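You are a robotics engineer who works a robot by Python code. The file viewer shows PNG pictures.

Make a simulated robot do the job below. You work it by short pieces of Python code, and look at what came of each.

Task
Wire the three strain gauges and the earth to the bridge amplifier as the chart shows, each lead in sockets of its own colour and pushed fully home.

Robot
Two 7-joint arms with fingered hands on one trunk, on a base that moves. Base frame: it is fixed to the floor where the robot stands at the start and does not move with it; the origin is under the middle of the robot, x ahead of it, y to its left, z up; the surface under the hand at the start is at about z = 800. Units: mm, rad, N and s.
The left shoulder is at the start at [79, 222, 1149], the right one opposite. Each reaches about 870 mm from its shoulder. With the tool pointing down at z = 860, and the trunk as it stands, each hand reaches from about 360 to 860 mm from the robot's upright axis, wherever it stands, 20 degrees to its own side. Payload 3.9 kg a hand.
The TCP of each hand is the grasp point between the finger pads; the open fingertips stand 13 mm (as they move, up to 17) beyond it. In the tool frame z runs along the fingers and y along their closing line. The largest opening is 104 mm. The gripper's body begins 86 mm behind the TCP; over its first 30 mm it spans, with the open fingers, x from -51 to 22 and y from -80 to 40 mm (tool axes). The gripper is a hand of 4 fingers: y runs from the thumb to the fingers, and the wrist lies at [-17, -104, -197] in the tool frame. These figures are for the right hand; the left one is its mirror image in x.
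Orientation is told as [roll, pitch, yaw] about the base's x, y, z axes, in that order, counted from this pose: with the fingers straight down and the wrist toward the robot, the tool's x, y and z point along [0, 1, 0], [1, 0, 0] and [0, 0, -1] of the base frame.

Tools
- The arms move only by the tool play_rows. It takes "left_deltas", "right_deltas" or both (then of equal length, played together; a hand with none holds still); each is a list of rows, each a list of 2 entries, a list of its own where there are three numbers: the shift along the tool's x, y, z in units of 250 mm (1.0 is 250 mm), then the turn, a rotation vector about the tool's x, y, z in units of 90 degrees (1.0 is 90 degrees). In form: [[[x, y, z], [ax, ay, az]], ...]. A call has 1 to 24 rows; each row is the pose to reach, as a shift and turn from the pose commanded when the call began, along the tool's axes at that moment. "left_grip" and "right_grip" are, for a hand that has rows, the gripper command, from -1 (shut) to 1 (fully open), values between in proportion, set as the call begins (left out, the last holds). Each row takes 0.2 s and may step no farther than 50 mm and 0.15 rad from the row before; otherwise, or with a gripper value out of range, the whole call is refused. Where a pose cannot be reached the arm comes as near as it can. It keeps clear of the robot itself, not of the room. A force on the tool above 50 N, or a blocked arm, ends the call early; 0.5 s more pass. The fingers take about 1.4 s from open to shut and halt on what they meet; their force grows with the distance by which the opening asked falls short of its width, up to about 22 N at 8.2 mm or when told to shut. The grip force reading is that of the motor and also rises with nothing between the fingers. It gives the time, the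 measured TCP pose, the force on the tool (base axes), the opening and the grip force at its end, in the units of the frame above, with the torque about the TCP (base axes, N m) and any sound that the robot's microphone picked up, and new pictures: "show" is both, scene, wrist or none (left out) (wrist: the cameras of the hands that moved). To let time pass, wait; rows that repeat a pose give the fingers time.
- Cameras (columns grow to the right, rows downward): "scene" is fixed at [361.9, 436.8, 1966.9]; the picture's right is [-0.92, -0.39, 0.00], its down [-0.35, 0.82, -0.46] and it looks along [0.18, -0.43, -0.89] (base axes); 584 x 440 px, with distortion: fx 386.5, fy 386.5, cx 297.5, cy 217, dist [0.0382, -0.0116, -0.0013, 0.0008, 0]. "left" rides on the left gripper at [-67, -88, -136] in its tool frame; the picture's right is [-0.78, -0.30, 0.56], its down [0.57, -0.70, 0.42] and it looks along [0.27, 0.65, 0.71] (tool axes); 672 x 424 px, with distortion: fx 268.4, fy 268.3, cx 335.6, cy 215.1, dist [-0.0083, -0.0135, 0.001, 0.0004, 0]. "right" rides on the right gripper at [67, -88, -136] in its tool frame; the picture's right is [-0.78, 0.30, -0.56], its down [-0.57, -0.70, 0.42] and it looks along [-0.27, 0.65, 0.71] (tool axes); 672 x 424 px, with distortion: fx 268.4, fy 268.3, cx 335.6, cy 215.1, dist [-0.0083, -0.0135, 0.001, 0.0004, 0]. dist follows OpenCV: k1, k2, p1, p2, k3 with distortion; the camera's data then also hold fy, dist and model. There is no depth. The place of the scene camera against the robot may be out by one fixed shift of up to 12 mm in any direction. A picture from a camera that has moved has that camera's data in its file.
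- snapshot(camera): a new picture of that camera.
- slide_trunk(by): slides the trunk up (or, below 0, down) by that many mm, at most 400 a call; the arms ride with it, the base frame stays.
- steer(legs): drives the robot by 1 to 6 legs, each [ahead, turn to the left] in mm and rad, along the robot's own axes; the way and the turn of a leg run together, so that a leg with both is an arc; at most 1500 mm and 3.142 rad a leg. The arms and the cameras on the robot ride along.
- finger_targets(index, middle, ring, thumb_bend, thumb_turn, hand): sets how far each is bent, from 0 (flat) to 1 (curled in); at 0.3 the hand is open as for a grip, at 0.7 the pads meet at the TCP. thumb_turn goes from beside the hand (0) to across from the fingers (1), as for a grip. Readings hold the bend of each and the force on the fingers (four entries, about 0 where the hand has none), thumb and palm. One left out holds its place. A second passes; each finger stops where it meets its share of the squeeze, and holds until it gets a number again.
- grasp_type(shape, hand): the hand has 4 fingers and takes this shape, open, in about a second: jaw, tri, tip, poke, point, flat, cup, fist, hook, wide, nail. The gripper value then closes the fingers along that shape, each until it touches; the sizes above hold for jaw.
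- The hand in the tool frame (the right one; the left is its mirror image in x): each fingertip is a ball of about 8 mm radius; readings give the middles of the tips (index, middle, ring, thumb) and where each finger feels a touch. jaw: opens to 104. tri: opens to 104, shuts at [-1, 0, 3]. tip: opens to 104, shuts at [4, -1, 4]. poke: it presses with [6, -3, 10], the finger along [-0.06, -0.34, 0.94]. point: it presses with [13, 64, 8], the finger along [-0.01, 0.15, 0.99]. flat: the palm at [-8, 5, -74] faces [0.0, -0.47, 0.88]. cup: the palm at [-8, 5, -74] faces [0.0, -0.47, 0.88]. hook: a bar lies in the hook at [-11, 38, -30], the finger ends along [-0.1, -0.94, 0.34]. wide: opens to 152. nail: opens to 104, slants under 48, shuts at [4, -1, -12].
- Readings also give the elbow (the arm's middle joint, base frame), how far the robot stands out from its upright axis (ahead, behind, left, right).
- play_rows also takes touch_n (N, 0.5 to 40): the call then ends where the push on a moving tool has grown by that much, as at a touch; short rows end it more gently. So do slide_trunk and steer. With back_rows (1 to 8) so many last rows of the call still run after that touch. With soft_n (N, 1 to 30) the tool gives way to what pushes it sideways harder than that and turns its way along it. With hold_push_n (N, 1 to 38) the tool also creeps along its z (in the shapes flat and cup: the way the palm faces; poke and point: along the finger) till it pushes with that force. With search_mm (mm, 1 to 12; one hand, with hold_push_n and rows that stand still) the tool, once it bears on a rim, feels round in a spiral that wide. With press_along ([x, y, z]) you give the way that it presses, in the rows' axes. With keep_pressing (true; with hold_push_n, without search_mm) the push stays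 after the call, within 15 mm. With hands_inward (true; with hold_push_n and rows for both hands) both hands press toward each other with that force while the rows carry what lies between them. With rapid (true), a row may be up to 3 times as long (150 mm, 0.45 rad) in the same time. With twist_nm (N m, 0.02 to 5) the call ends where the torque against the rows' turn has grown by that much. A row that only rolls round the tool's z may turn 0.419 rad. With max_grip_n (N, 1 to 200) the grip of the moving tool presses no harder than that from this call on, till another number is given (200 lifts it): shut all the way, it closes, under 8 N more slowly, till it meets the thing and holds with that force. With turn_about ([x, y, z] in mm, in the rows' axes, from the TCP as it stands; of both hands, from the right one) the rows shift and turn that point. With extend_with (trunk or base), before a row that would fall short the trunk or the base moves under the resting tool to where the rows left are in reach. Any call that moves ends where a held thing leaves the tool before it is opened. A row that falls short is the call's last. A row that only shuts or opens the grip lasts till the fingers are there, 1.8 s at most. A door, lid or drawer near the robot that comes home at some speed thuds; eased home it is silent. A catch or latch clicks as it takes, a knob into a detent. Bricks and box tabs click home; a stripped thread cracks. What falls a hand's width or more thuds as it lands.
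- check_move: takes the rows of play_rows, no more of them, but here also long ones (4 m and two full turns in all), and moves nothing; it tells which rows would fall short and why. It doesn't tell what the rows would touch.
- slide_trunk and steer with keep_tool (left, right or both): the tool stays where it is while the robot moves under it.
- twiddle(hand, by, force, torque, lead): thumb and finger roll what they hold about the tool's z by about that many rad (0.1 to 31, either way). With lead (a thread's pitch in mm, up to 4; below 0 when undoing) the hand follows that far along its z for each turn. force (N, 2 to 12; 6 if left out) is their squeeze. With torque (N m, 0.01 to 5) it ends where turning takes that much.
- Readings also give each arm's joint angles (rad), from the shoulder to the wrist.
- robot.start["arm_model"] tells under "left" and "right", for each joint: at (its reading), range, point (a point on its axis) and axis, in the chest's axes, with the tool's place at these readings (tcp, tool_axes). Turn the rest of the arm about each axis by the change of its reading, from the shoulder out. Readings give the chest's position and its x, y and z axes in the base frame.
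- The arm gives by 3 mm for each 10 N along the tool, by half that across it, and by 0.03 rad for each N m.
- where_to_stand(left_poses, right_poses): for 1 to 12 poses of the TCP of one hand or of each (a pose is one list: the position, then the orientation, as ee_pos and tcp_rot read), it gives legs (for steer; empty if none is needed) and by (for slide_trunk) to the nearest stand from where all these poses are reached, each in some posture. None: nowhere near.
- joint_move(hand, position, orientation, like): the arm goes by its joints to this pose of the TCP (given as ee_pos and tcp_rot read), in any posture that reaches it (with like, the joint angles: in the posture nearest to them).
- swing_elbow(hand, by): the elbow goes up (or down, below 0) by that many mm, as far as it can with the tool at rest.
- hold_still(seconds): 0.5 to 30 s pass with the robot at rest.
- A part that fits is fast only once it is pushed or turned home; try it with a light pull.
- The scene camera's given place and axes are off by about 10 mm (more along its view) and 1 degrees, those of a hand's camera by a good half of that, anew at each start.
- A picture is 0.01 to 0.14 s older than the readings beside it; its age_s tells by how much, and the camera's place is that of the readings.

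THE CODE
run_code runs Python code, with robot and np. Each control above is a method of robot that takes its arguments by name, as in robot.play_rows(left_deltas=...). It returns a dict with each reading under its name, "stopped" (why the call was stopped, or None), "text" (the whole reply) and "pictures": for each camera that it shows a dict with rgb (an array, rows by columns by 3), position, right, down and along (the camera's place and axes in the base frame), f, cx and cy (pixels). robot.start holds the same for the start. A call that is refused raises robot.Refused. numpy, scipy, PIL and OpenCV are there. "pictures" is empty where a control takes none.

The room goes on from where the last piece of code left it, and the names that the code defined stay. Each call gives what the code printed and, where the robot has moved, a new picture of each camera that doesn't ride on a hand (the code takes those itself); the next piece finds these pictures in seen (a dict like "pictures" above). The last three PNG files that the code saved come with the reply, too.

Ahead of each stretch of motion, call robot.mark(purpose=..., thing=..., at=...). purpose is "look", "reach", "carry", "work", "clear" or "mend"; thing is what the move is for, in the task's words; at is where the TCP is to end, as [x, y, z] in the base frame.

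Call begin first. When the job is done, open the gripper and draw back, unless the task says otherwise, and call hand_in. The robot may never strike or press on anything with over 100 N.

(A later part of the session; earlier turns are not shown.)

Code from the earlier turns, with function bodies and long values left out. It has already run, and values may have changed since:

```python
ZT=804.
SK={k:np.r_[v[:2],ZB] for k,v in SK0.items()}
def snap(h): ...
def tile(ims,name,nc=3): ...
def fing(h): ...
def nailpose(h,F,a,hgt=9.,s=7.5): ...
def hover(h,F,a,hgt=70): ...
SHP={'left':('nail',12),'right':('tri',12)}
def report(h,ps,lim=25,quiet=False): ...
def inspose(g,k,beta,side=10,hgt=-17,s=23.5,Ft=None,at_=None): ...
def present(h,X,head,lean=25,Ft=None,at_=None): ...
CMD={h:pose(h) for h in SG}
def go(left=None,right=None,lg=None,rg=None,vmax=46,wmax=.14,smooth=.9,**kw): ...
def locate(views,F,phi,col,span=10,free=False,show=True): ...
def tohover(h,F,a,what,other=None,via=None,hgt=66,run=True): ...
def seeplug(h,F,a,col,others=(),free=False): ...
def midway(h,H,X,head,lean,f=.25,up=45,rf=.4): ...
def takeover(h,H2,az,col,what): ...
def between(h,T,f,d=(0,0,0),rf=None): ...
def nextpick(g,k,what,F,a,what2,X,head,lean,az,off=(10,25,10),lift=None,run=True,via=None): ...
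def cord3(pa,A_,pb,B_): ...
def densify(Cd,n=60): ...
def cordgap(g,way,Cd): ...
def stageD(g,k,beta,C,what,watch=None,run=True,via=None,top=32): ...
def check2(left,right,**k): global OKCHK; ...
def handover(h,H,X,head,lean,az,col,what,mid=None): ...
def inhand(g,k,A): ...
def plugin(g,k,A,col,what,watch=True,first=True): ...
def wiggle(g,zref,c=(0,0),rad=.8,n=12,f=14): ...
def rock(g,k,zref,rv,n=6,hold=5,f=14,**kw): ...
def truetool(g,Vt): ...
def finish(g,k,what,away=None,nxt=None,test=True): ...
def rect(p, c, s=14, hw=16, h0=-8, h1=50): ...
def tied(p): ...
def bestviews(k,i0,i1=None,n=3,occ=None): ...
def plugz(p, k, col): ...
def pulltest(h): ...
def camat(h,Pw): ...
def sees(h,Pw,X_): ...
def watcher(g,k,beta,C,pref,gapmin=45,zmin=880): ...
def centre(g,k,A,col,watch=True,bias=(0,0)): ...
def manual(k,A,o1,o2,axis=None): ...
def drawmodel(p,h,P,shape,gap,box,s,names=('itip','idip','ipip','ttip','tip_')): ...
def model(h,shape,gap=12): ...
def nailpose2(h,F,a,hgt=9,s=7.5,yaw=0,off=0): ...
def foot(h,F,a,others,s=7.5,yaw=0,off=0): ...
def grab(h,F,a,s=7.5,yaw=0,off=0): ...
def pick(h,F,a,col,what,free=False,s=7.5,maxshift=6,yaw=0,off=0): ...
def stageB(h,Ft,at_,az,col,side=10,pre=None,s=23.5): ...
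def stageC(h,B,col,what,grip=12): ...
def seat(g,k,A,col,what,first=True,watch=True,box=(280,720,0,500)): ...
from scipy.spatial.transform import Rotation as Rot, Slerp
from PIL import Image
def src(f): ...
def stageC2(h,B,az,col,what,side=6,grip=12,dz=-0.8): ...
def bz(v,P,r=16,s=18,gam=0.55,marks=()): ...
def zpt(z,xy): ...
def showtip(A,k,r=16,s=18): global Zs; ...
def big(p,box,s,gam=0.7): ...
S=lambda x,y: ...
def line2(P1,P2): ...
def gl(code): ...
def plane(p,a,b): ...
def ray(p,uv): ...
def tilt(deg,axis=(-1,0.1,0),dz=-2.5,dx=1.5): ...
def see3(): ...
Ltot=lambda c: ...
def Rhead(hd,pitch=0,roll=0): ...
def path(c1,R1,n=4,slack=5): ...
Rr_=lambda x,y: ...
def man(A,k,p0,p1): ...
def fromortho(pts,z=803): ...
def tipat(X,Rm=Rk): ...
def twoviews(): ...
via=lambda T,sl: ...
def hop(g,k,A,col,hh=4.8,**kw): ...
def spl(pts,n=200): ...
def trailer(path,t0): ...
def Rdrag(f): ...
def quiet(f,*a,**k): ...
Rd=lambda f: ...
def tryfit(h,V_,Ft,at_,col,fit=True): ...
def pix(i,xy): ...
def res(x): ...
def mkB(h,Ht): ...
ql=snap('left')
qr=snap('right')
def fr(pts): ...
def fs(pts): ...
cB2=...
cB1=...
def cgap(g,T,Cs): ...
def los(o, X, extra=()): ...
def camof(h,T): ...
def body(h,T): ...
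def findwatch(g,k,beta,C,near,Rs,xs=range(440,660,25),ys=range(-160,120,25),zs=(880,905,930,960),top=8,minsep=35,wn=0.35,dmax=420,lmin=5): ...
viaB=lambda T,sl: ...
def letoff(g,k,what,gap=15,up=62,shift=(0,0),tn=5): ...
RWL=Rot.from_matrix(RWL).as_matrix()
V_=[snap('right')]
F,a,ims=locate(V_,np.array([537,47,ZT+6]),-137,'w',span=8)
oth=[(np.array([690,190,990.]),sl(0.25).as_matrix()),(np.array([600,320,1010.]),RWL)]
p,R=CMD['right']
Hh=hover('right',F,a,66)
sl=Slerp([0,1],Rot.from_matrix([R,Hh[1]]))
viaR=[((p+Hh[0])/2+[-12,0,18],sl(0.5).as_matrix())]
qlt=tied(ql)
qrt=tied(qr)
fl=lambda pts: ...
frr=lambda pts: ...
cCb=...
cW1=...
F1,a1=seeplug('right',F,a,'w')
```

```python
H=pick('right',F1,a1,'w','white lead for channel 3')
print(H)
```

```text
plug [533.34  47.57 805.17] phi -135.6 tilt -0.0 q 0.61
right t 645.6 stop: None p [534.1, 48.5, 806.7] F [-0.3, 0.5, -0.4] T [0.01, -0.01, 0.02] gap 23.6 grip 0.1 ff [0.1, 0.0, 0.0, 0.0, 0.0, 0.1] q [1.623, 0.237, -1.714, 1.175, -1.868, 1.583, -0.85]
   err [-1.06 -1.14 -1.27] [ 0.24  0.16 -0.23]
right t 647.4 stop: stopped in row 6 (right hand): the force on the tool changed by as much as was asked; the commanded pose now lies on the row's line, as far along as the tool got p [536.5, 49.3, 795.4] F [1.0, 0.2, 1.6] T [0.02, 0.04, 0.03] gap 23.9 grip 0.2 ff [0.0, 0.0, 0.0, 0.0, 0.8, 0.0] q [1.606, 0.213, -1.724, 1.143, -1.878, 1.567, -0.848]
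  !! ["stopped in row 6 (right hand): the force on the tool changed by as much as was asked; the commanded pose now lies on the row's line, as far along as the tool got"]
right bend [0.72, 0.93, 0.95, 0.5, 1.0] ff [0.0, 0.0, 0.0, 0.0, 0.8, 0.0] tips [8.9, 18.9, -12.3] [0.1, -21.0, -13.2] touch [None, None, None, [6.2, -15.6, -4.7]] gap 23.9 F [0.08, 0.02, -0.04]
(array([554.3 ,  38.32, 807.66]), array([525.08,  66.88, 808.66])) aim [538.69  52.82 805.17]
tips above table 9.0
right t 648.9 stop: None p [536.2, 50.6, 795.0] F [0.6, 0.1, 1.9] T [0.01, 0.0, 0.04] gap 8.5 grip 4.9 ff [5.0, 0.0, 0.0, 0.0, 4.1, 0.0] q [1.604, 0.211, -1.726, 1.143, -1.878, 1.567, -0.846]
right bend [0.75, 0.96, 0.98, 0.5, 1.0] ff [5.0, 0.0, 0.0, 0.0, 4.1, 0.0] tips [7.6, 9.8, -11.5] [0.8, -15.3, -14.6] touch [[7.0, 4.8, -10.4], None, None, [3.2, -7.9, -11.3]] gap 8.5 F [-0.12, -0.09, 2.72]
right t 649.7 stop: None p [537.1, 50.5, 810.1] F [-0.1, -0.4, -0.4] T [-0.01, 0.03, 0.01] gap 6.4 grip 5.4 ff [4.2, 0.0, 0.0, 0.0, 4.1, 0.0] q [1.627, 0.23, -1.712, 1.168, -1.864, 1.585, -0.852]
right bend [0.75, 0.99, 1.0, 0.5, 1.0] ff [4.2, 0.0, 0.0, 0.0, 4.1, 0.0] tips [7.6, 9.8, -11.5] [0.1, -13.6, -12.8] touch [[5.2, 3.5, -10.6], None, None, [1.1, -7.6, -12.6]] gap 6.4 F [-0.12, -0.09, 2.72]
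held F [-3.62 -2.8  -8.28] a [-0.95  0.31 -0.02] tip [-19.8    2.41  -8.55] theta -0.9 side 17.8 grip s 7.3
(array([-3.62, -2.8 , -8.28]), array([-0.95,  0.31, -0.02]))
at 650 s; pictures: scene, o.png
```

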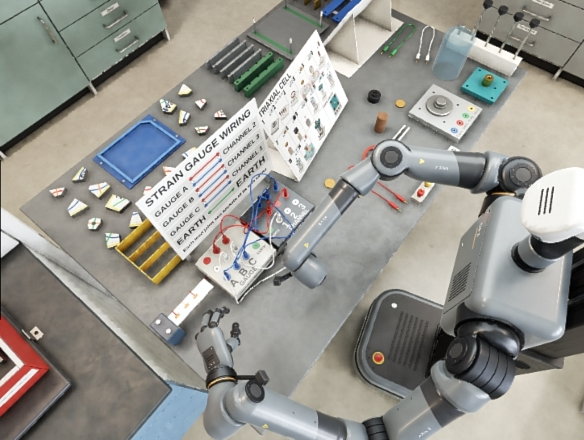

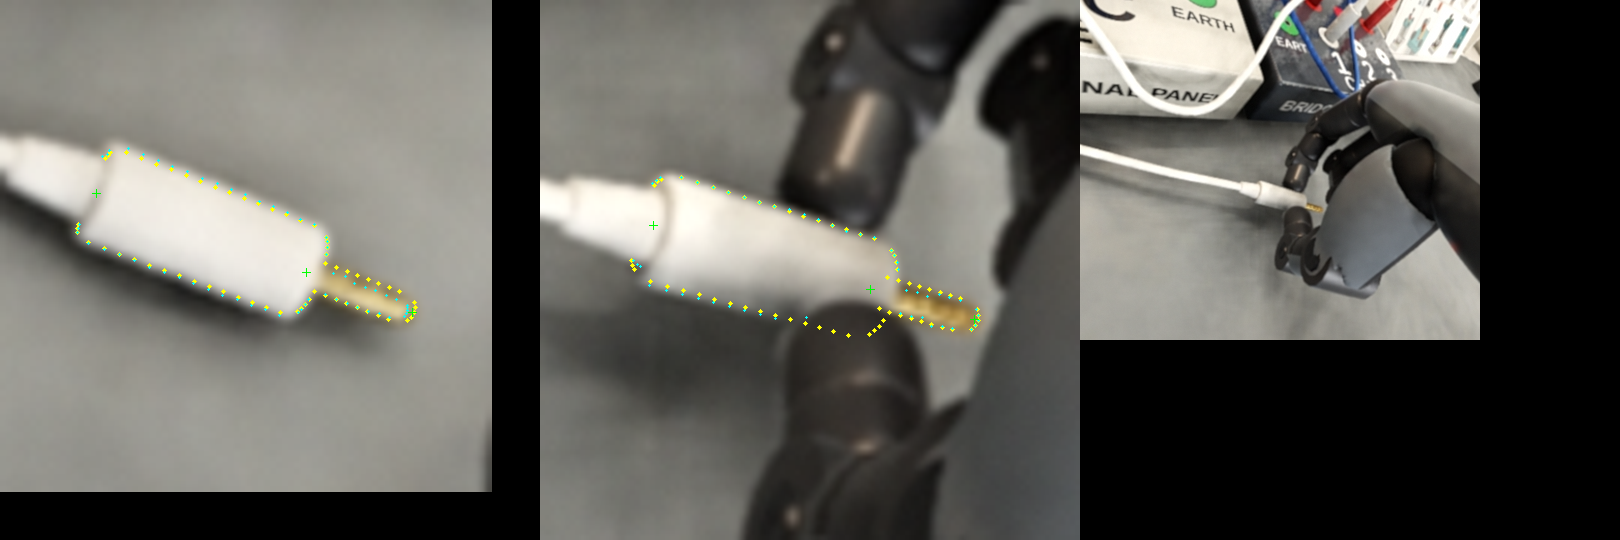

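```python
X=[495,-10,915]
SHP['right']=('nail',6)
Pp,Fw,aw=present('right',X,-3,37,*H)
p,R=CMD['right']; sl=Slerp([0,1],Rot.from_matrix([R,Pp[1]]))
way=[(np.array([512,66,870.]),R),(np.array([505,85,960.]),sl(0.15).as_matrix()),(np.array([525,75,1040.]),sl(0.45).as_matrix())]
check2([CMD['left']],way)
print(Pp)
```

```text
left 7 rows {}
right 7 rows {}
hands (129.9, 'itip', 'cam') 1
['every row is in reach']
(array([499.2 ,  -1.99, 912.21]), array([[ 0.34,  0.94,  0.04],
       [ 0.54, -0.23,  0.81],
       [ 0.77, -0.25, -0.59]]))
at 650 s; pictures: scene
```

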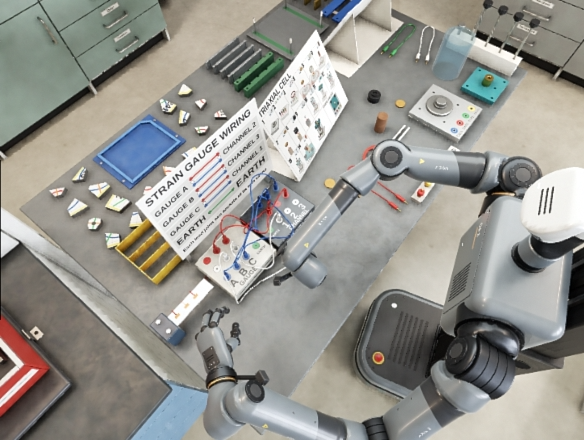

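```python
robot.mark(purpose="carry",thing="white lead for channel 3",at=[525,75,1040])
r=go(right=way,vmax=30,wmax=0.1); fing('right')
ql=snap('left'); qr=snap('right')
Image.fromarray(big(ql,(260,0,672,424),3)).save('p.png')
Image.fromarray(big(qr,(0,0,672,424),2)).save('o.png')
```

```text
right t 652.2 stop: None p [522.7, 75.0, 1040.0] F [-0.7, -0.1, -0.2] T [-0.01, 0.01, -0.01] gap 6.4 grip 5.4 ff [4.3, 0.0, 0.0, 0.0, 4.2, 0.0] q [1.834, 0.74, -1.389, 1.691, -1.773, 1.459, -0.934]
   err [-2.3  0.   0. ] [-0.24  0.08 -0.02]
right bend [0.75, 0.99, 1.0, 0.5, 1.0] ff [4.3, 0.0, 0.0, 0.0, 4.2, 0.0] tips [8.7, 8.0, -11.8] [0.1, -13.6, -12.8] touch [[5.8, 2.8, -11.4], None, None, [0.9, -7.8, -12.2]] gap 6.4 F [-0.12, -0.09, 2.72]
at 653 s; pictures: scene, p.png, o.png
```

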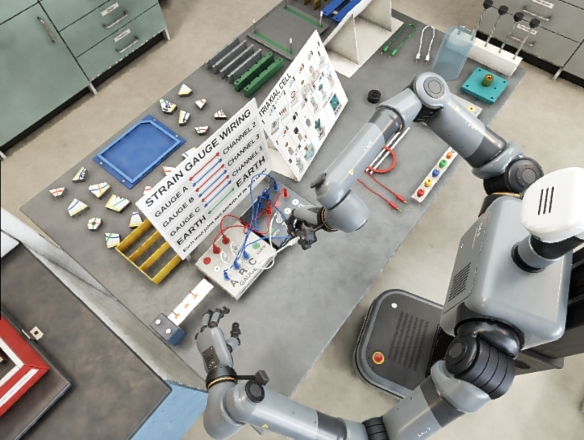

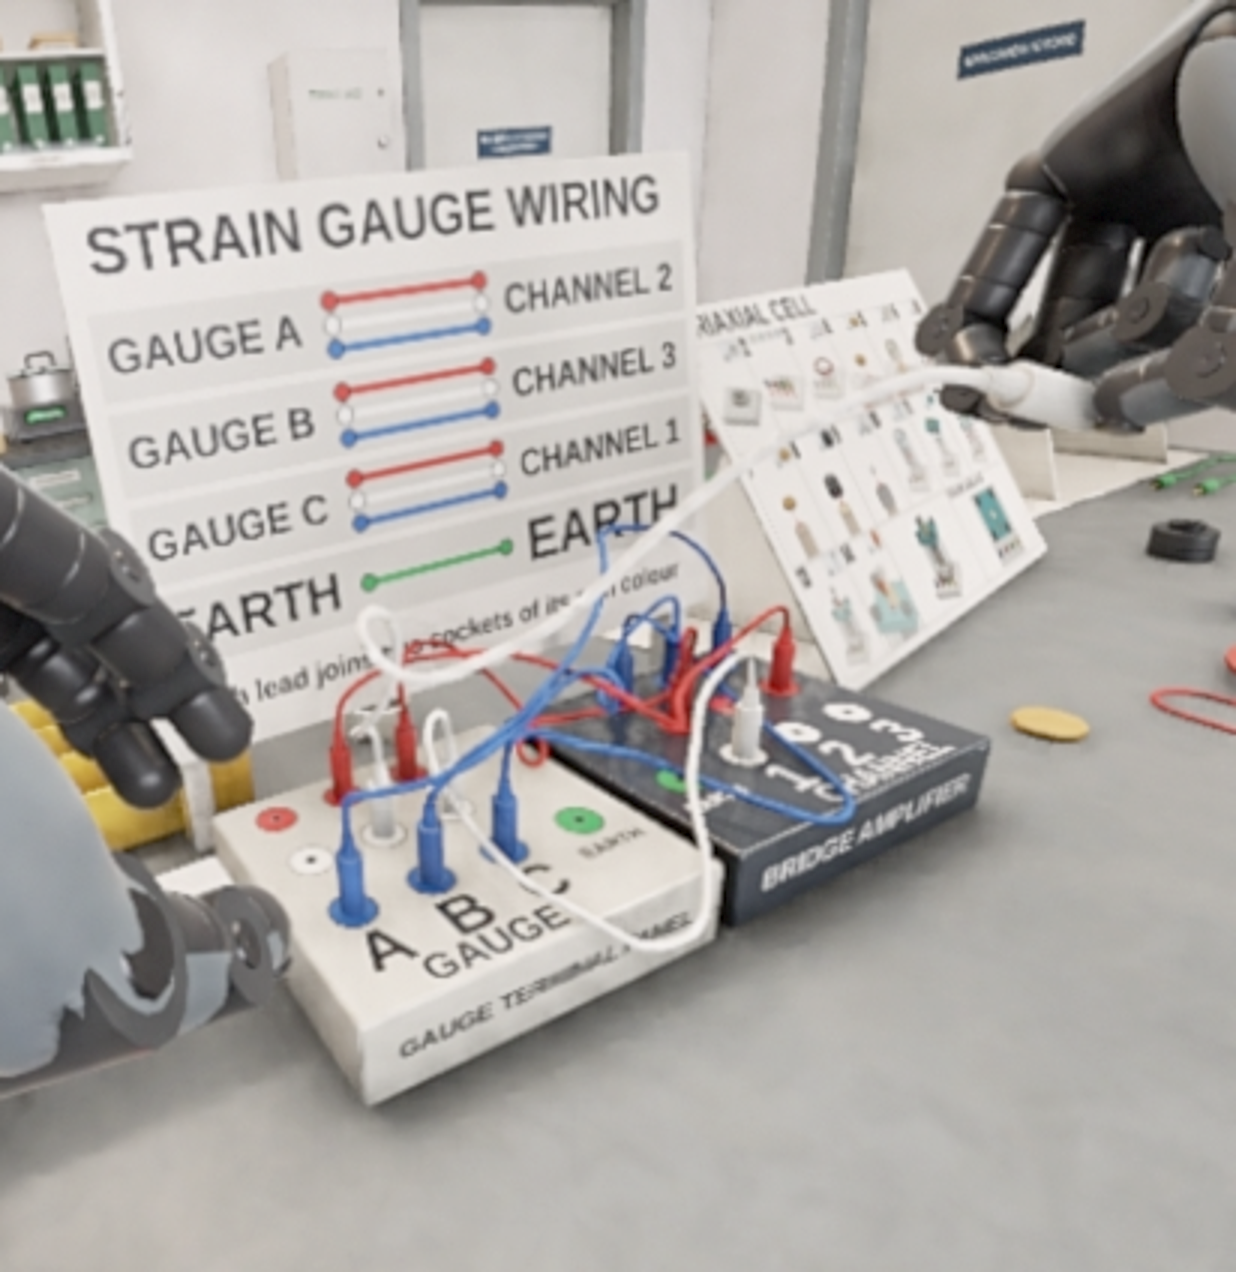

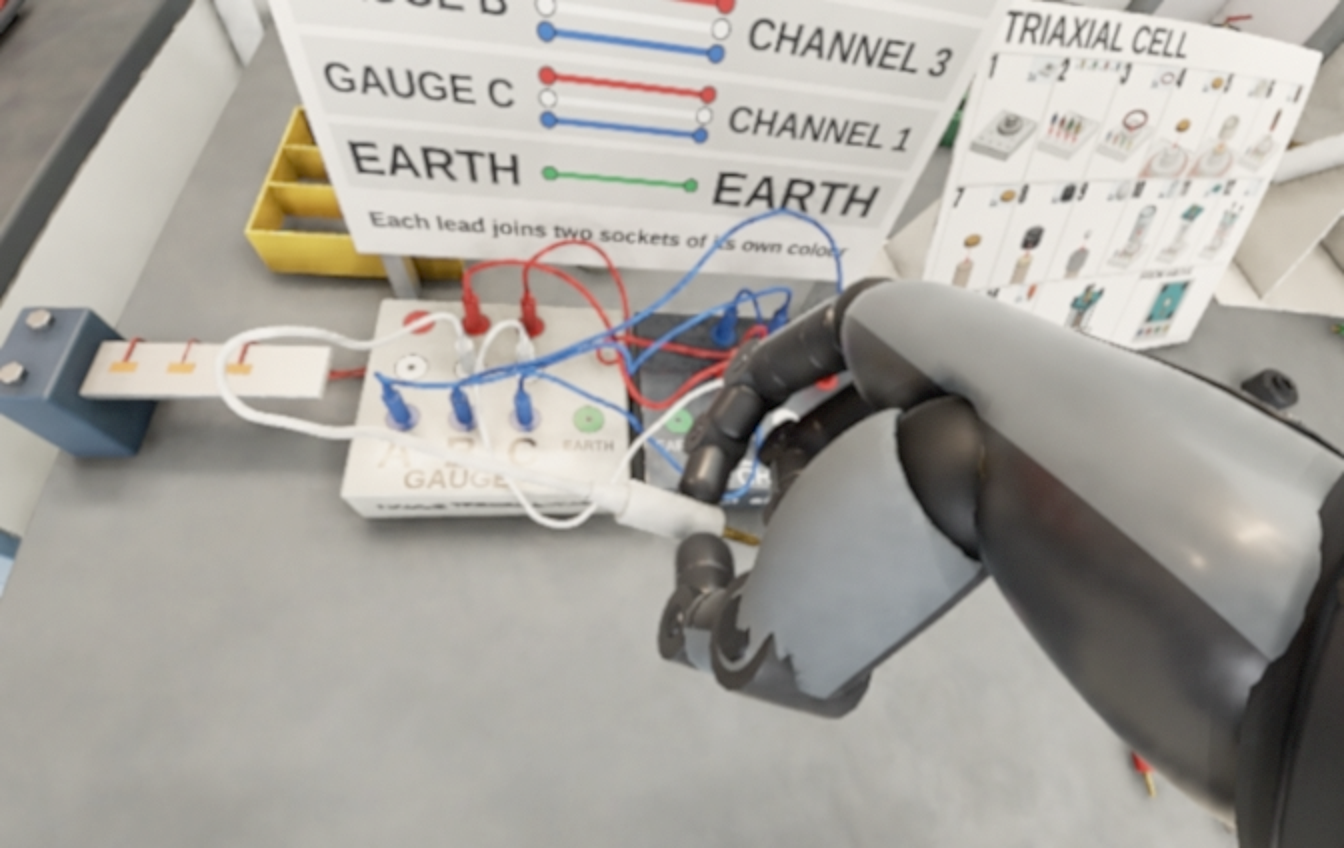

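```python
wayR=[(np.array([508,15,1015.]),sl(0.8).as_matrix()),Pp]
wayL=[(np.array([545,255,1025.]),RWL)]
check2(wayL,wayR)
if OKCHK:
    robot.mark(purpose="carry",thing="white lead for channel 3",at=X)
    r=go(left=wayL,right=wayR,vmax=26,wmax=0.1); fing('right')
ql=snap('left'); qr=snap('right')
Image.fromarray(big(ql,(260,100,672,424),3)).save('p.png')
Image.fromarray(big(qr,(0,0,672,424),2)).save('o.png')
```

```text
left 7 rows {}
right 7 rows {}
hands (234.5, 'itip', 'tip_') 0
['every row is in reach']
left t 654.7 stop: None p [547.3, 251.9, 1025.9] F [0.1, -0.5, -0.2] T [-0.01, -0.03, 0.0] gap 24.8 grip 0.0 ff [0.0, 0.1, 0.0, 0.1, 0.0, 0.1] q [0.14, 0.738, 0.312, 2.072, 1.587, -1.203, 0.035]
   err [ 2.3 -3.1  0.9] [ 0.08 -0.16  0.09]
right t 654.7 stop: None p [499.7, -2.9, 911.9] F [0.1, 0.0, -1.3] T [-0.01, 0.0, 0.0] gap 7.5 grip 4.6 ff [4.5, 0.1, 0.0, 0.0, 4.5, 0.0] q [1.264, 1.255, -1.415, 2.133, -2.334, 0.564, -0.887]
   err [ 0.5  -0.91 -0.31] [-0.2  -0.13  0.31]
right bend [0.75, 0.99, 1.0, 0.5, 1.0] ff [4.5, 0.1, 0.0, 0.0, 4.5, 0.0] tips [7.0, 8.1, -12.6] [1.2, -14.2, -12.3] touch [[7.1, 3.1, -11.9], None, None, [2.3, -7.8, -11.8]] gap 7.5 F [-0.12, -0.09, 2.72]
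at 655 s; pictures: scene, p.png, o.png
```

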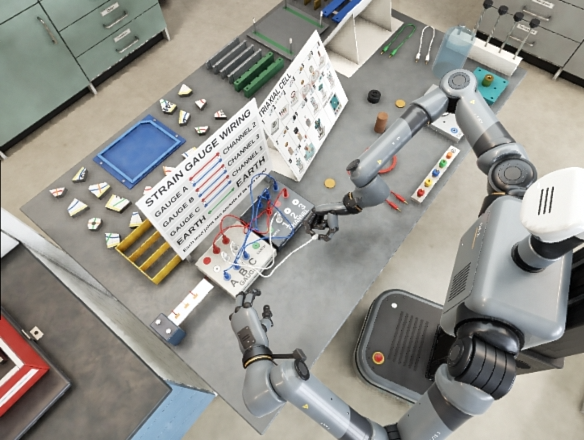

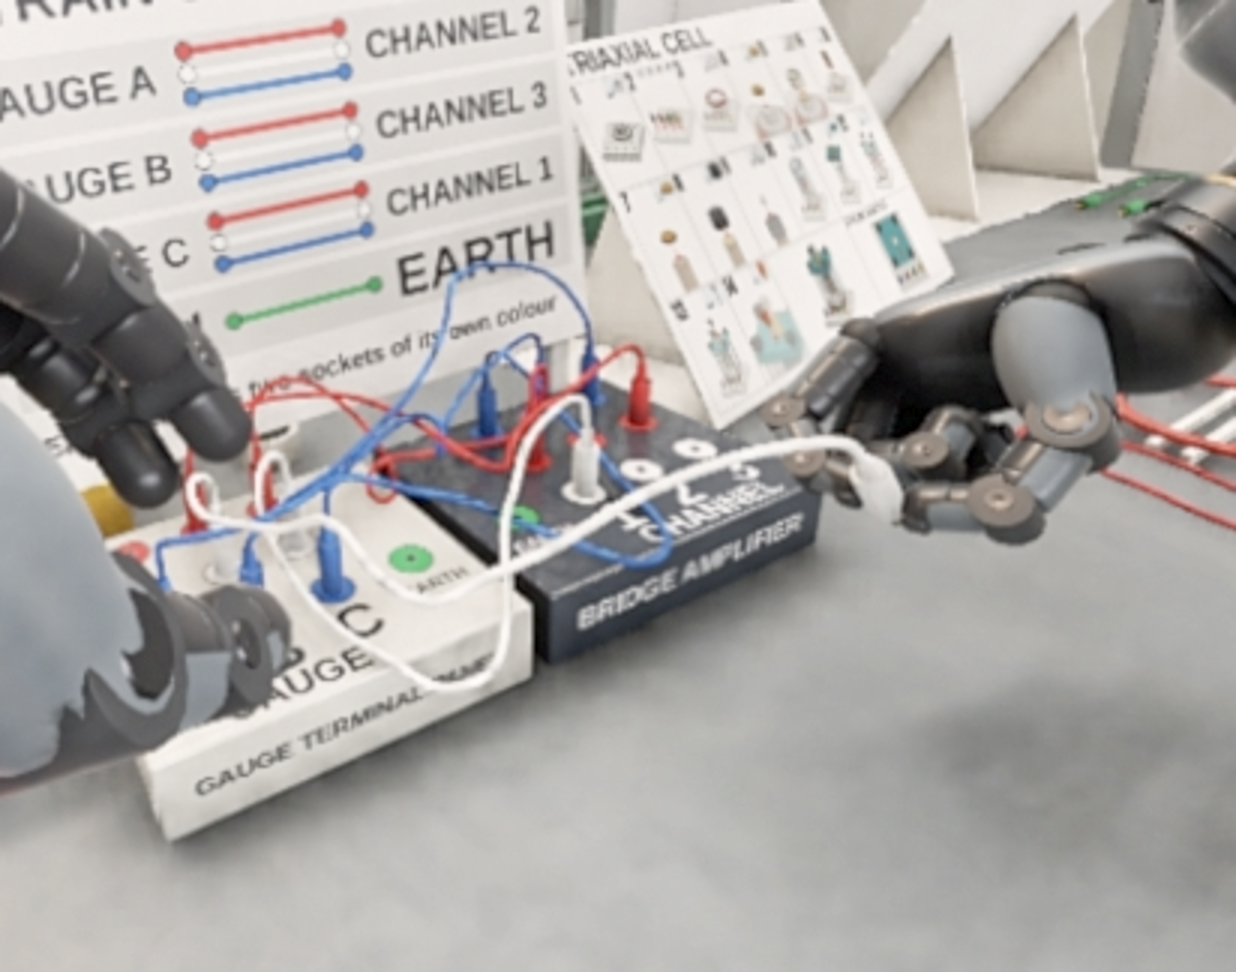

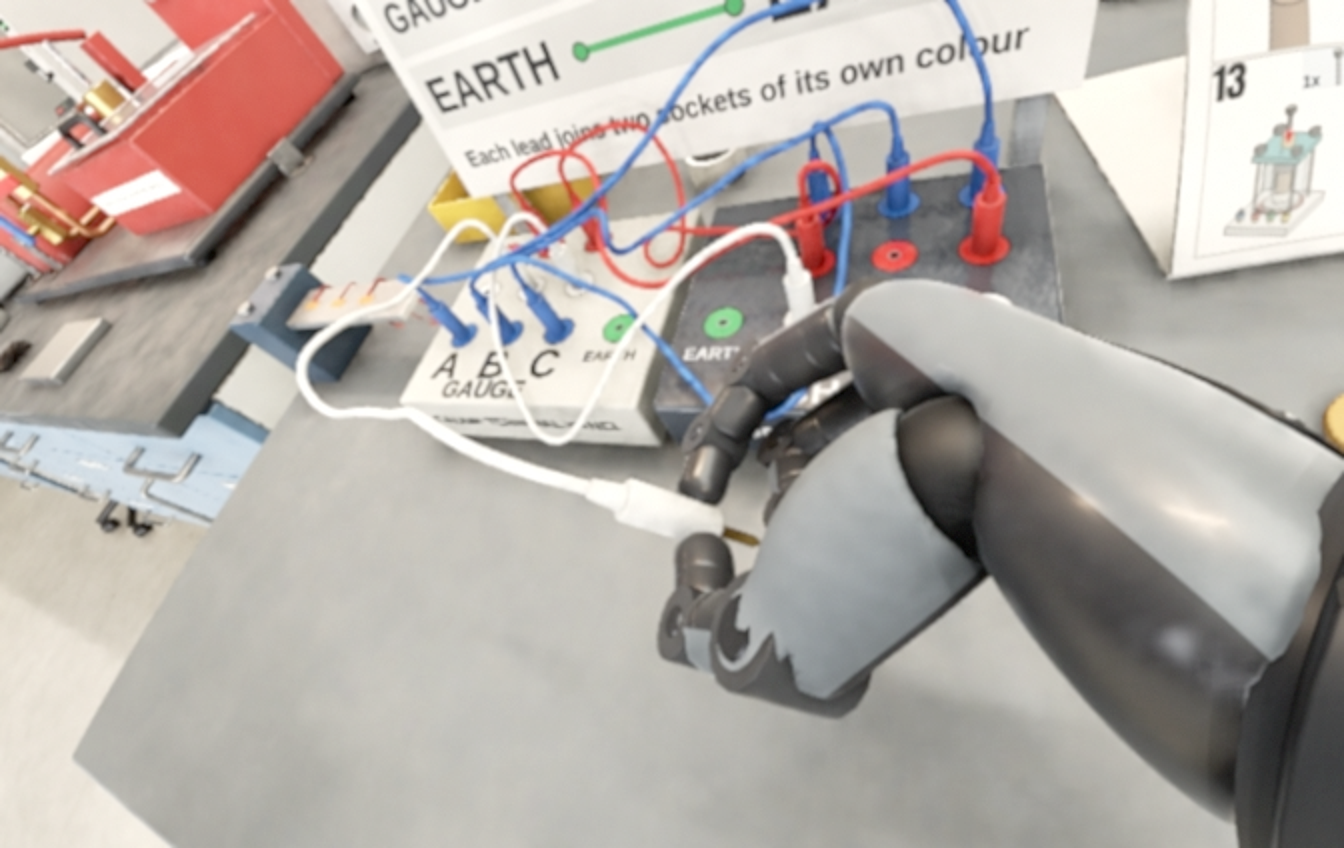

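```python
H2=handover('right',H,X,-3,37,30,'w','white lead for channel 3',mid=[Pp])
Image.fromarray(np.hstack([snap('left')['rgb'],snap('right')['rgb']])).save('o.png')
```

```text
left 7 rows {}
right 7 rows {}
hands (47.9, 'tn1', 'tip_') 6
['every row is in reach']
left t 657.2 stop: None p [499.7, 46.7, 973.4] F [1.1, 0.4, 0.5] T [0.02, -0.02, 0.03] gap 24.8 grip 0.0 ff [0.0, 0.0, 0.0, 0.0, 0.0, 0.0] q [0.089, 0.552, -0.267, 2.382, 0.874, -0.953, 0.435]
   err [-1.53 -0.25 -1.44] [-0.26 -0.13 -0.3 ]
right t 657.2 stop: None p [500.0, -1.0, 911.7] F [-0.3, 0.5, -0.5] T [0.02, -0.01, -0.01] gap 6.8 grip 5.2 ff [4.0, 0.0, 0.0, 0.0, 3.9, 0.0] q [1.265, 1.253, -1.414, 2.131, -2.33, 0.567, -0.887]
   err [ 0.8   0.99 -0.51] [-0.25 -0.12  0.21]
right bend [0.75, 0.99, 1.0, 0.5, 1.0] ff [4.0, 0.0, 0.0, 0.0, 3.9, 0.0] tips [8.7, 7.8, -12.8] [1.2, -14.2, -12.3] touch [[7.3, 2.4, -11.5], None, None, [1.7, -6.7, -11.6]] gap 6.8 F [-0.12, -0.09, 2.72]

held F [-2.87 -1.27 -9.5 ] a [-0.97  0.21 -0.13] tip [-19.34   2.31 -11.76] theta -7.8 side 12.1 grip s None
plug axis [-0.13 -0.69 -0.72]
at 657 s; pictures: scene, p.png, o.png
```

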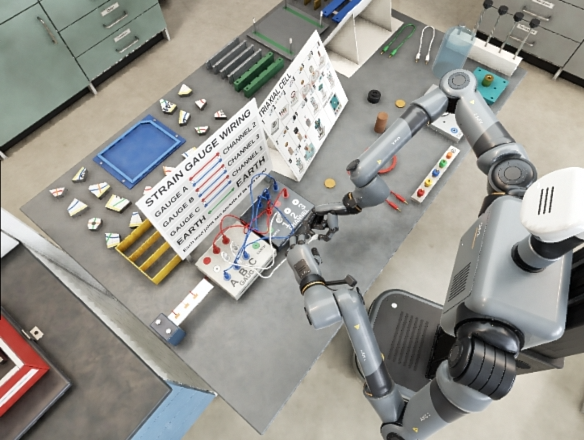

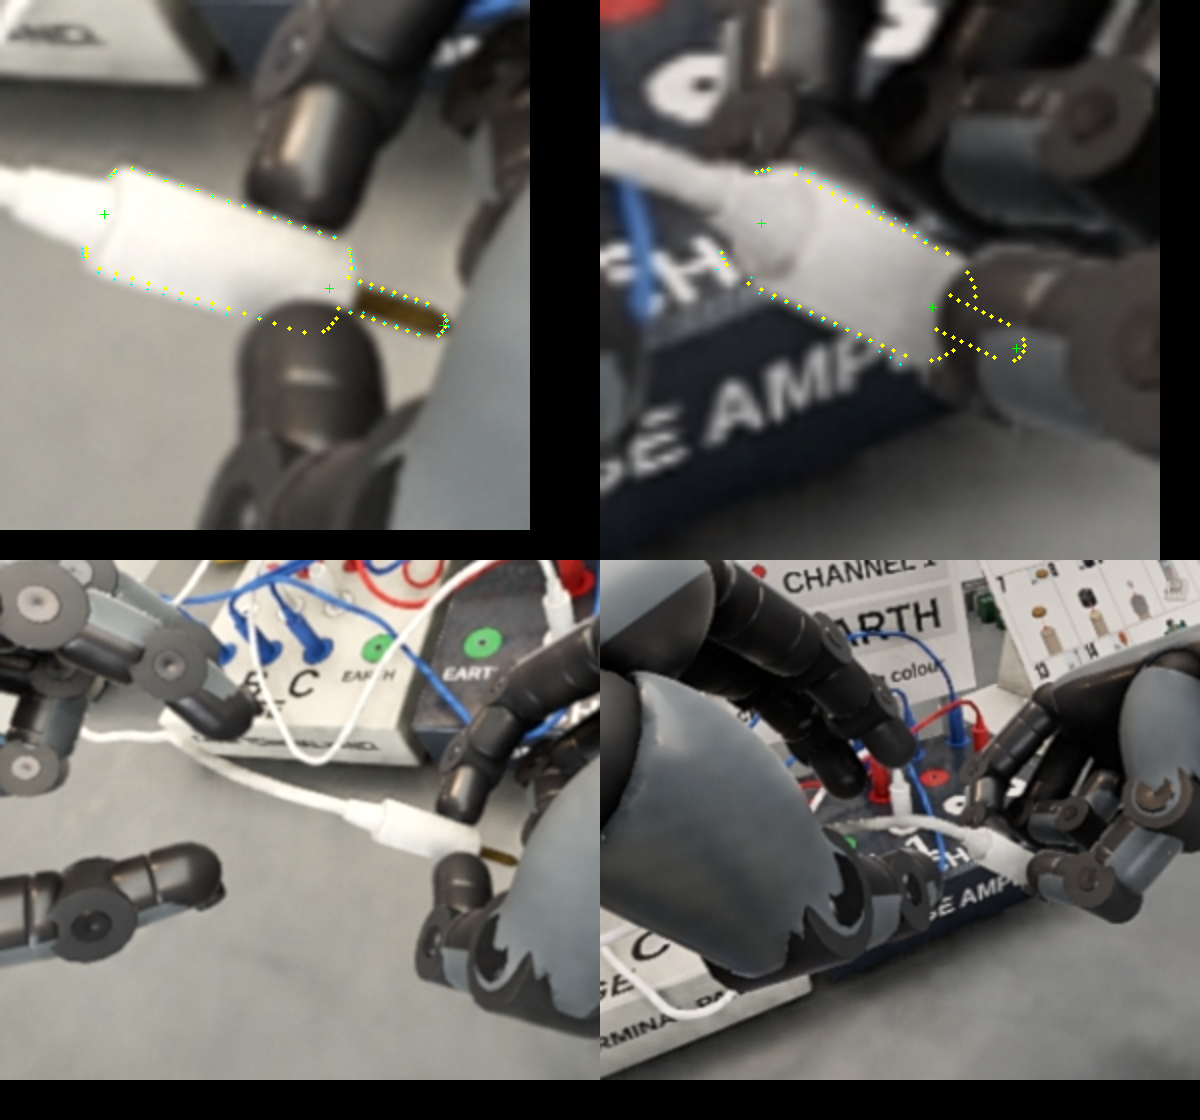

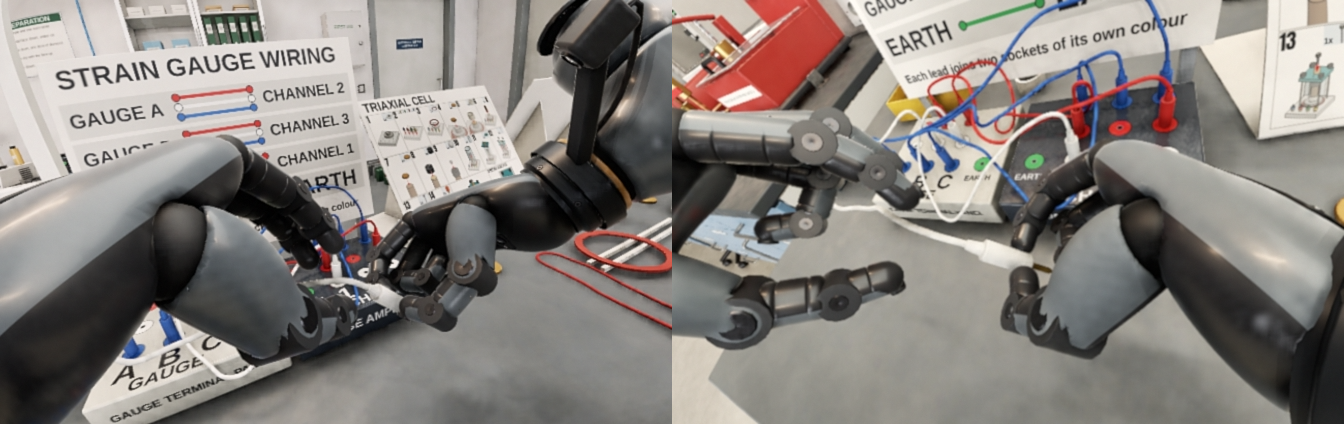

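```python
robot.mark(purpose="reach",thing="white lead for channel 3",at=[497,5,930])
B=stageB('right',*H2,30,'w',s=22.5)
```

```text
gap [(2.4, 'mn', 'itip'), (3.0, 'mtip', 'itip')]
left t 658.4 stop: None p [497.6, 7.1, 934.6] F [-0.4, -0.4, 1.1] T [0.0, -0.01, 0.01] gap 24.8 grip 0.0 ff [0.0, 0.1, 0.0, 0.1, 0.1, 0.0] q [0.065, 0.45, -0.36, 2.283, 0.883, -0.887, 0.426]
   err [-0.54 -0.65 -0.38] [-0.07 -0.04  0.1 ]
right bend [0.75, 0.99, 1.0, 0.5, 1.0] ff [3.9, 0.1, 0.1, 0.1, 4.0, 0.1] tips [8.7, 7.8, -12.8] [1.2, -14.2, -12.3] touch [[6.7, 3.1, -10.4], None, None, [2.0, -7.5, -12.1]] gap 6.8 F [-0.12, -0.09, 2.72]
held F [-2.97 -1.4  -9.32] a [-0.97  0.25 -0.03] tip [-19.4    2.91  -9.78] theta -1.6 side 14.7 grip s None
in placer [ 2.33 -2.37 25.52] [ 0.12 -0.19  0.98] off [-2.28  0.54 -0.42]
at 660 s; pictures: scene, o.png
```

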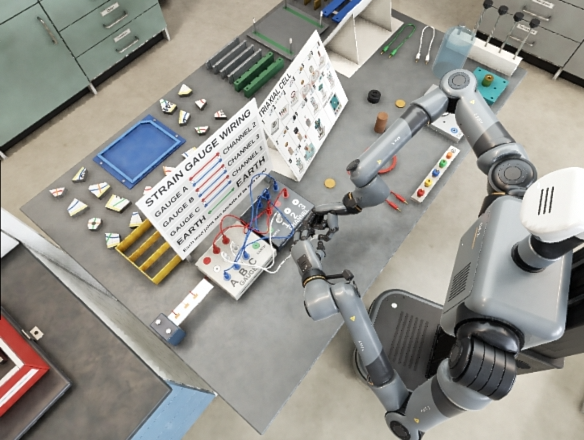

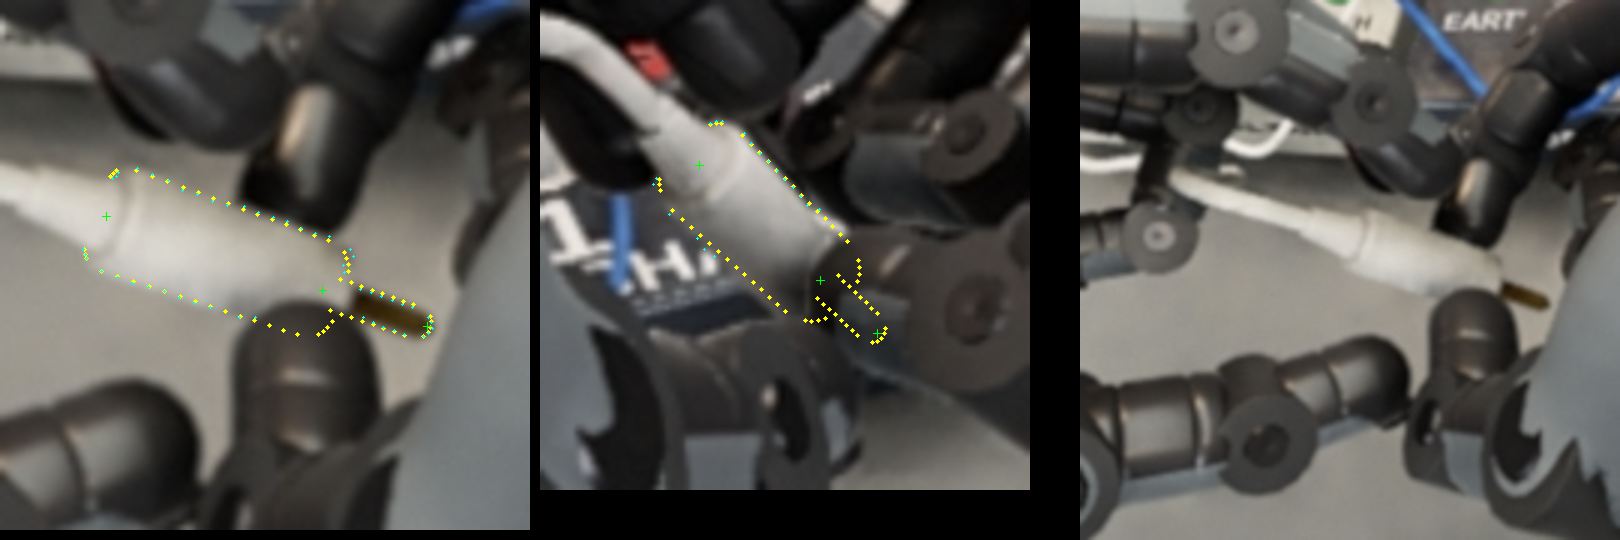

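```python
C=stageC('right',B,'w','white lead for channel 3')
print(C)
q=snap('scene'); ql=snap('left'); qr=snap('right')
tile([big(q,(205,160,345,305),6),big(qr,(100,0,520,300),2)],'p.png')
```

```text
left bend [0.67, 0.7, 1.0, 0.68, 1.0] ff [5.1, 3.8, 0.0, 0.1, 8.6, 0.1] tips [-7.3, 10.2, 4.8] [-0.1, -10.6, 2.6] touch [[-4.8, 5.8, 2.6], [5.0, 3.8, 8.0], None, [0.6, -5.3, 4.3]] gap 2.7 F [0.12, 0.29, 0.1]
right bend [0.75, 0.99, 1.0, 0.5, 1.0] ff [4.3, 0.1, 0.1, 0.1, 4.1, 0.0] tips [8.7, 7.8, -12.8] [-0.8, -13.6, -12.7] touch [[6.3, 2.6, -11.3], None, None, [1.9, -8.0, -12.0]] gap 6.4 F [0.1, -0.28, -0.24]
left bend [0.66, 0.72, 1.0, 0.69, 1.0] ff [9.5, 5.1, 0.1, 0.0, 11.0, 0.1] tips [-8.1, 11.7, 4.7] [0.7, -8.5, 1.9] touch [[-4.4, 7.5, 4.3], [5.9, 1.1, 4.1], None, [1.0, -3.3, 3.3]] gap 0.1 F [0.12, 0.29, 0.1]
held F [ 7.09 -2.59 28.31] a [ 0.22 -0.14  0.97] tip [10.76 -4.99 44.73] theta 77.4 side -8.1 grip s 25.1
(array([ 7.09, -2.59, 28.31]), array([ 0.22, -0.14,  0.97]))
at 667 s; pictures: scene, o.png, p.png
```

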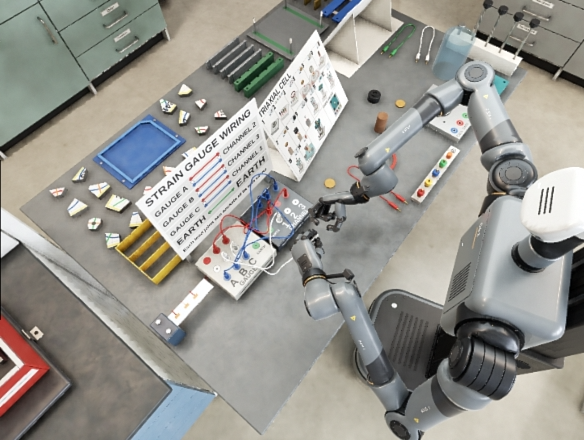

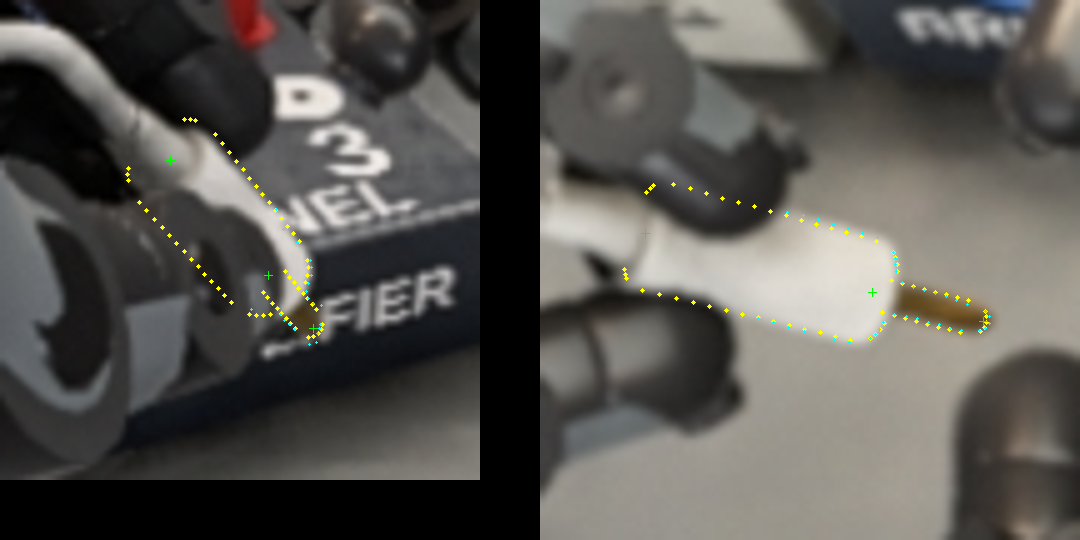

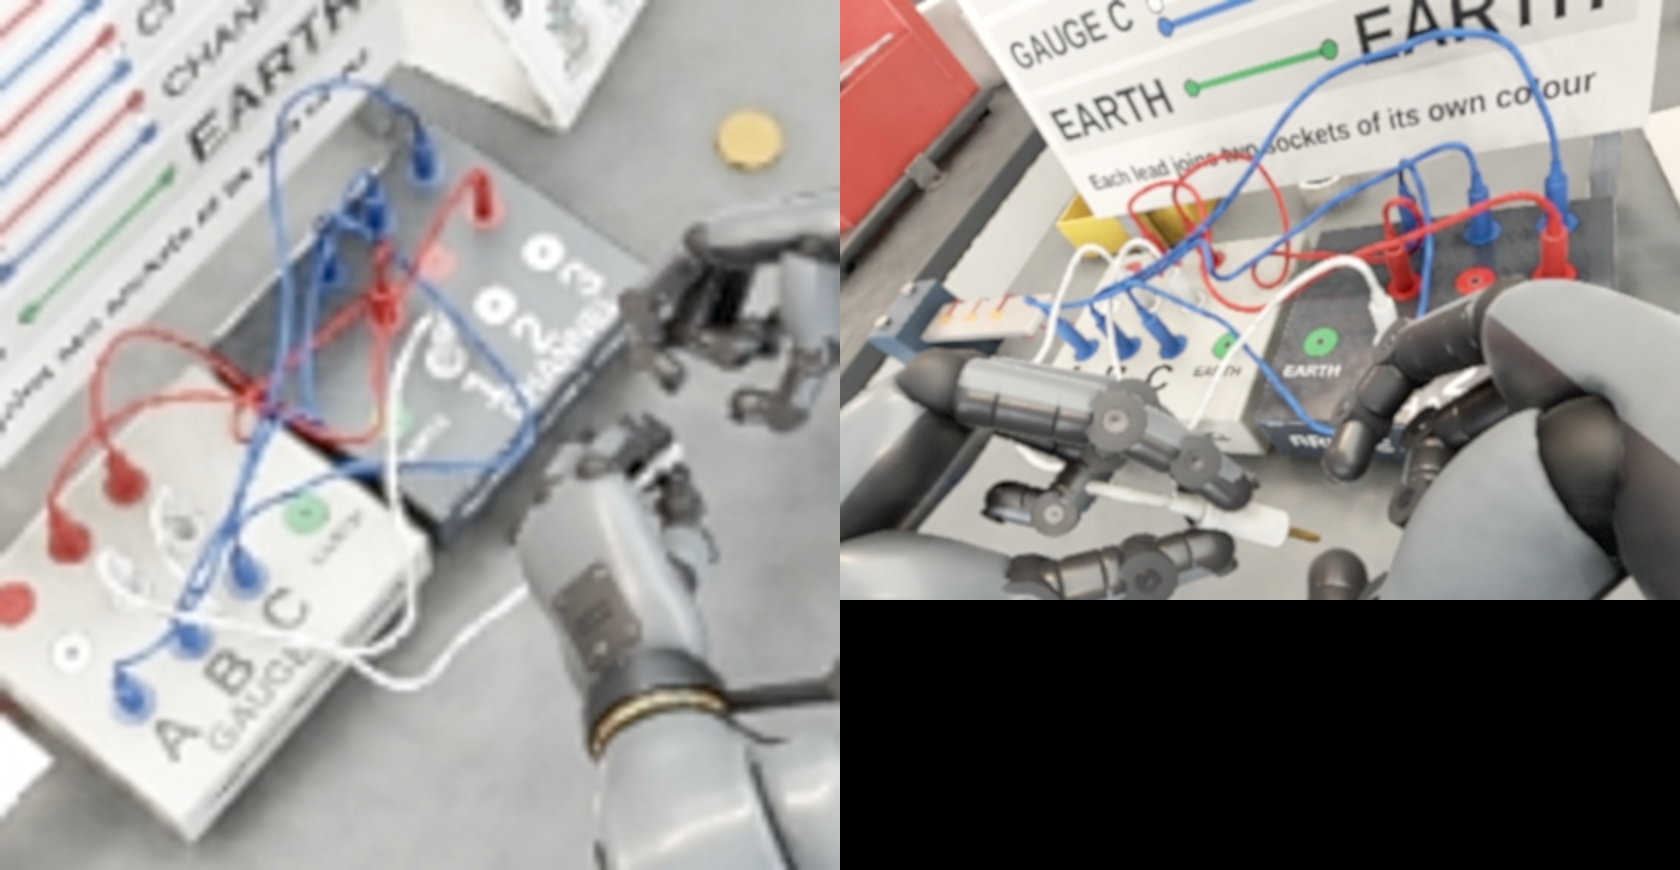

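```python
qs=tied(q); qrt=tied(qr)
fr2=lambda pts:[((x-840)/2+100-0.25,y/2-0.25) for x,y in pts]
fs2=lambda pts:[(x/6+205-0.42,y/6+160-0.42) for x,y in pts]
cR3=cord3(qrt,fr2([(1555,215),(1535,197),(1490,203),(1440,218),(1390,238),(1330,270),(1260,308),(1215,290),(1195,235)]),qs,fs2([(483,190),(478,172),(455,185),(420,240),(390,300),(380,400),(365,440),(320,435),(260,400)]))
cCb2=cord3(qrt,fr2([(1403,165),(1420,190),(1426,250),(1422,310)]),qs,fs2([(325,250),(335,222),(370,230),(410,270),(470,340),(530,420),(505,460)]))
print(cR3.round(0)); print(cCb2.round(0))
cCb=np.array([[681,106,890],[676,89,901],[660,55,885],[630,28,872],[598,6,858],[584,-8,848],[590,-35,850],[625,-62,868],[670,-78,890],[705,-78,902],[718,-72,890]],float)
CORDS=[cB2,cB1,cW1[[1,4,5,6,7,8,9]],cCb,cR3]
SHP['left']=('tri',8)
k='3w'
for beta in (10,0,-10,-20,-30,-40):
    T=inspose('left',k,beta,hgt=-17,Ft=C[0],at_=C[1]); o=camof('left',inspose('left',k,beta,hgt=7,Ft=C[0],at_=C[1]))
    print(beta,T[0].round(0),cgap('left',T,CORDS[2:]),round(los(o,SK[k]),1),end=' '); report('left',[T])
```

```text
[[ 658. -142.  882.    0.]
 [ 654. -132.  899.    0.]
 [ 663. -113.  896.    0.]
 [ 666.  -88.  894.    0.]
 [ 667.  -60.  890.    0.]
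 [ 659.  -25.  887.    0.]
 [ 648.   18.  885.    0.]
 [ 652.   37.  902.    0.]
 [ 682.   44.  920.    0.]]
[[709. -74. 902.   0.]
 [695. -81. 893.   0.]
 [670. -77. 873.   0.]
 [644. -69. 855.   0.]]
10 [ 613. -130.  873.] [(37.2, 'rmcp'), (23.6, 'rpip'), (10.2, 'mpip')] 46.2 left 1 rows {'boxes': (12.5, 'tn2', 0), 'plug3r': (11.6, 'idip', 0)}
0 [ 613. -130.  873.] [(40.6, 'rmcp'), (22.8, 'rpip'), (6.6, 'mpip')] 46.0 left 1 rows {'boxes': (12.5, 'tn2', 0), 'plug3r': (13.0, 'mdip', 0)}
-10 [ 613. -130.  873.] [(38.7, 'palm1'), (23.8, 'rpip'), (3.5, 'mpip')] 51.3 left 1 rows {'boxes': (12.5, 'tn2', 0), 'plug3r': (10.0, 'mdip', 0)}
-20 [ 613. -129.  873.] [(39.1, 'palm1'), (26.8, 'rdip'), (2.0, 'mpip')] 51.3 left 1 rows {'boxes': (12.5, 'tn2', 0), 'plug3r': (7.7, 'mdip', 0)}
-30 [ 613. -129.  873.] [(42.1, 'palm1'), (26.9, 'rdip'), (-1.0, 'rpip')] 51.4 left 1 rows {'boxes': (12.5, 'tn2', 0), 'plug3r': (6.4, 'mdip', 0)}
-40 [ 613. -129.  873.] [(43.3, 'tbase'), (28.0, 'rdip'), (-2.4, 'rpip')] 46.0 left 1 rows {'boxes': (12.5, 'tn2', 0), 'plug3r': (6.4, 'mdip', 0)}
at 667 s; pictures: none, as the robot has not moved
```

```python
SHP['right']=('nail',24)
Ws=findwatch('left','3w',-5,C,np.array([470,-320,870]),[(hd,pt,rl) for hd in (-15,0,15,30,45) for pt in (0,-20) for rl in (0,25,50)],xs=range(440,570,20),ys=range(-360,-180,20),zs=(870,890,910),top=10,wn=0.5,minsep=30)
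```

```text
[ 540. -300.  870.] (-15, 0, 0) dist 231 sep 33 los 13.9 gap 45
[ 560. -320.  890.] (-15, 0, 0) dist 242 sep 42 los 13.7 gap 63
[ 560. -300.  870.] (0, 0, 0) dist 239 sep 38 los 16.1 gap 64
[ 560. -280.  870.] (0, 0, 0) dist 232 sep 33 los 14.0 gap 45
[ 540. -300.  890.] (-15, 0, 0) dist 246 sep 33 los 11.7 gap 47
[ 540. -320.  890.] (-15, 0, 0) dist 253 sep 38 los 14.0 gap 66
[ 540. -300.  870.] (0, 0, 0) dist 252 sep 35 los 16.7 gap 71
[ 520. -320.  890.] (-15, 0, 0) dist 265 sep 35 los 14.6 gap 72
[ 560. -300.  870.] (0, -20, 0) dist 245 sep 32 los 21.6 gap 87
[ 560. -300.  890.] (0, 0, 0) dist 253 sep 38 los 14.1 gap 66
at 667 s; pictures: none, as the robot has not moved
```

```python
W=(np.array([520,-315,890.]),Rhead(-5,0,0))
via3=lambda T,sl:[(np.array([555,-65,955.]),sl(0.65).as_matrix()),(T[0]+[0,0,30],T[1])]
stageD('left','3w',-5,C,'white lead for channel 3',watch=[W],run=False,via=via3)
```

```text
left 9 rows {'plug3r': (23.5, 'mtip', 8)}
right 9 rows {}
hands (34.8, 'in', 'itip') 0
['every row is in reach']
left 1 rows {'boxes': (12.5, 'tn2', 0), 'plug3r': (11.4, 'mdip', 0)}
watcher sees socket at [145.54  68.85] dist 276 heading 31 elev 40
at 667 s; pictures: scene
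```

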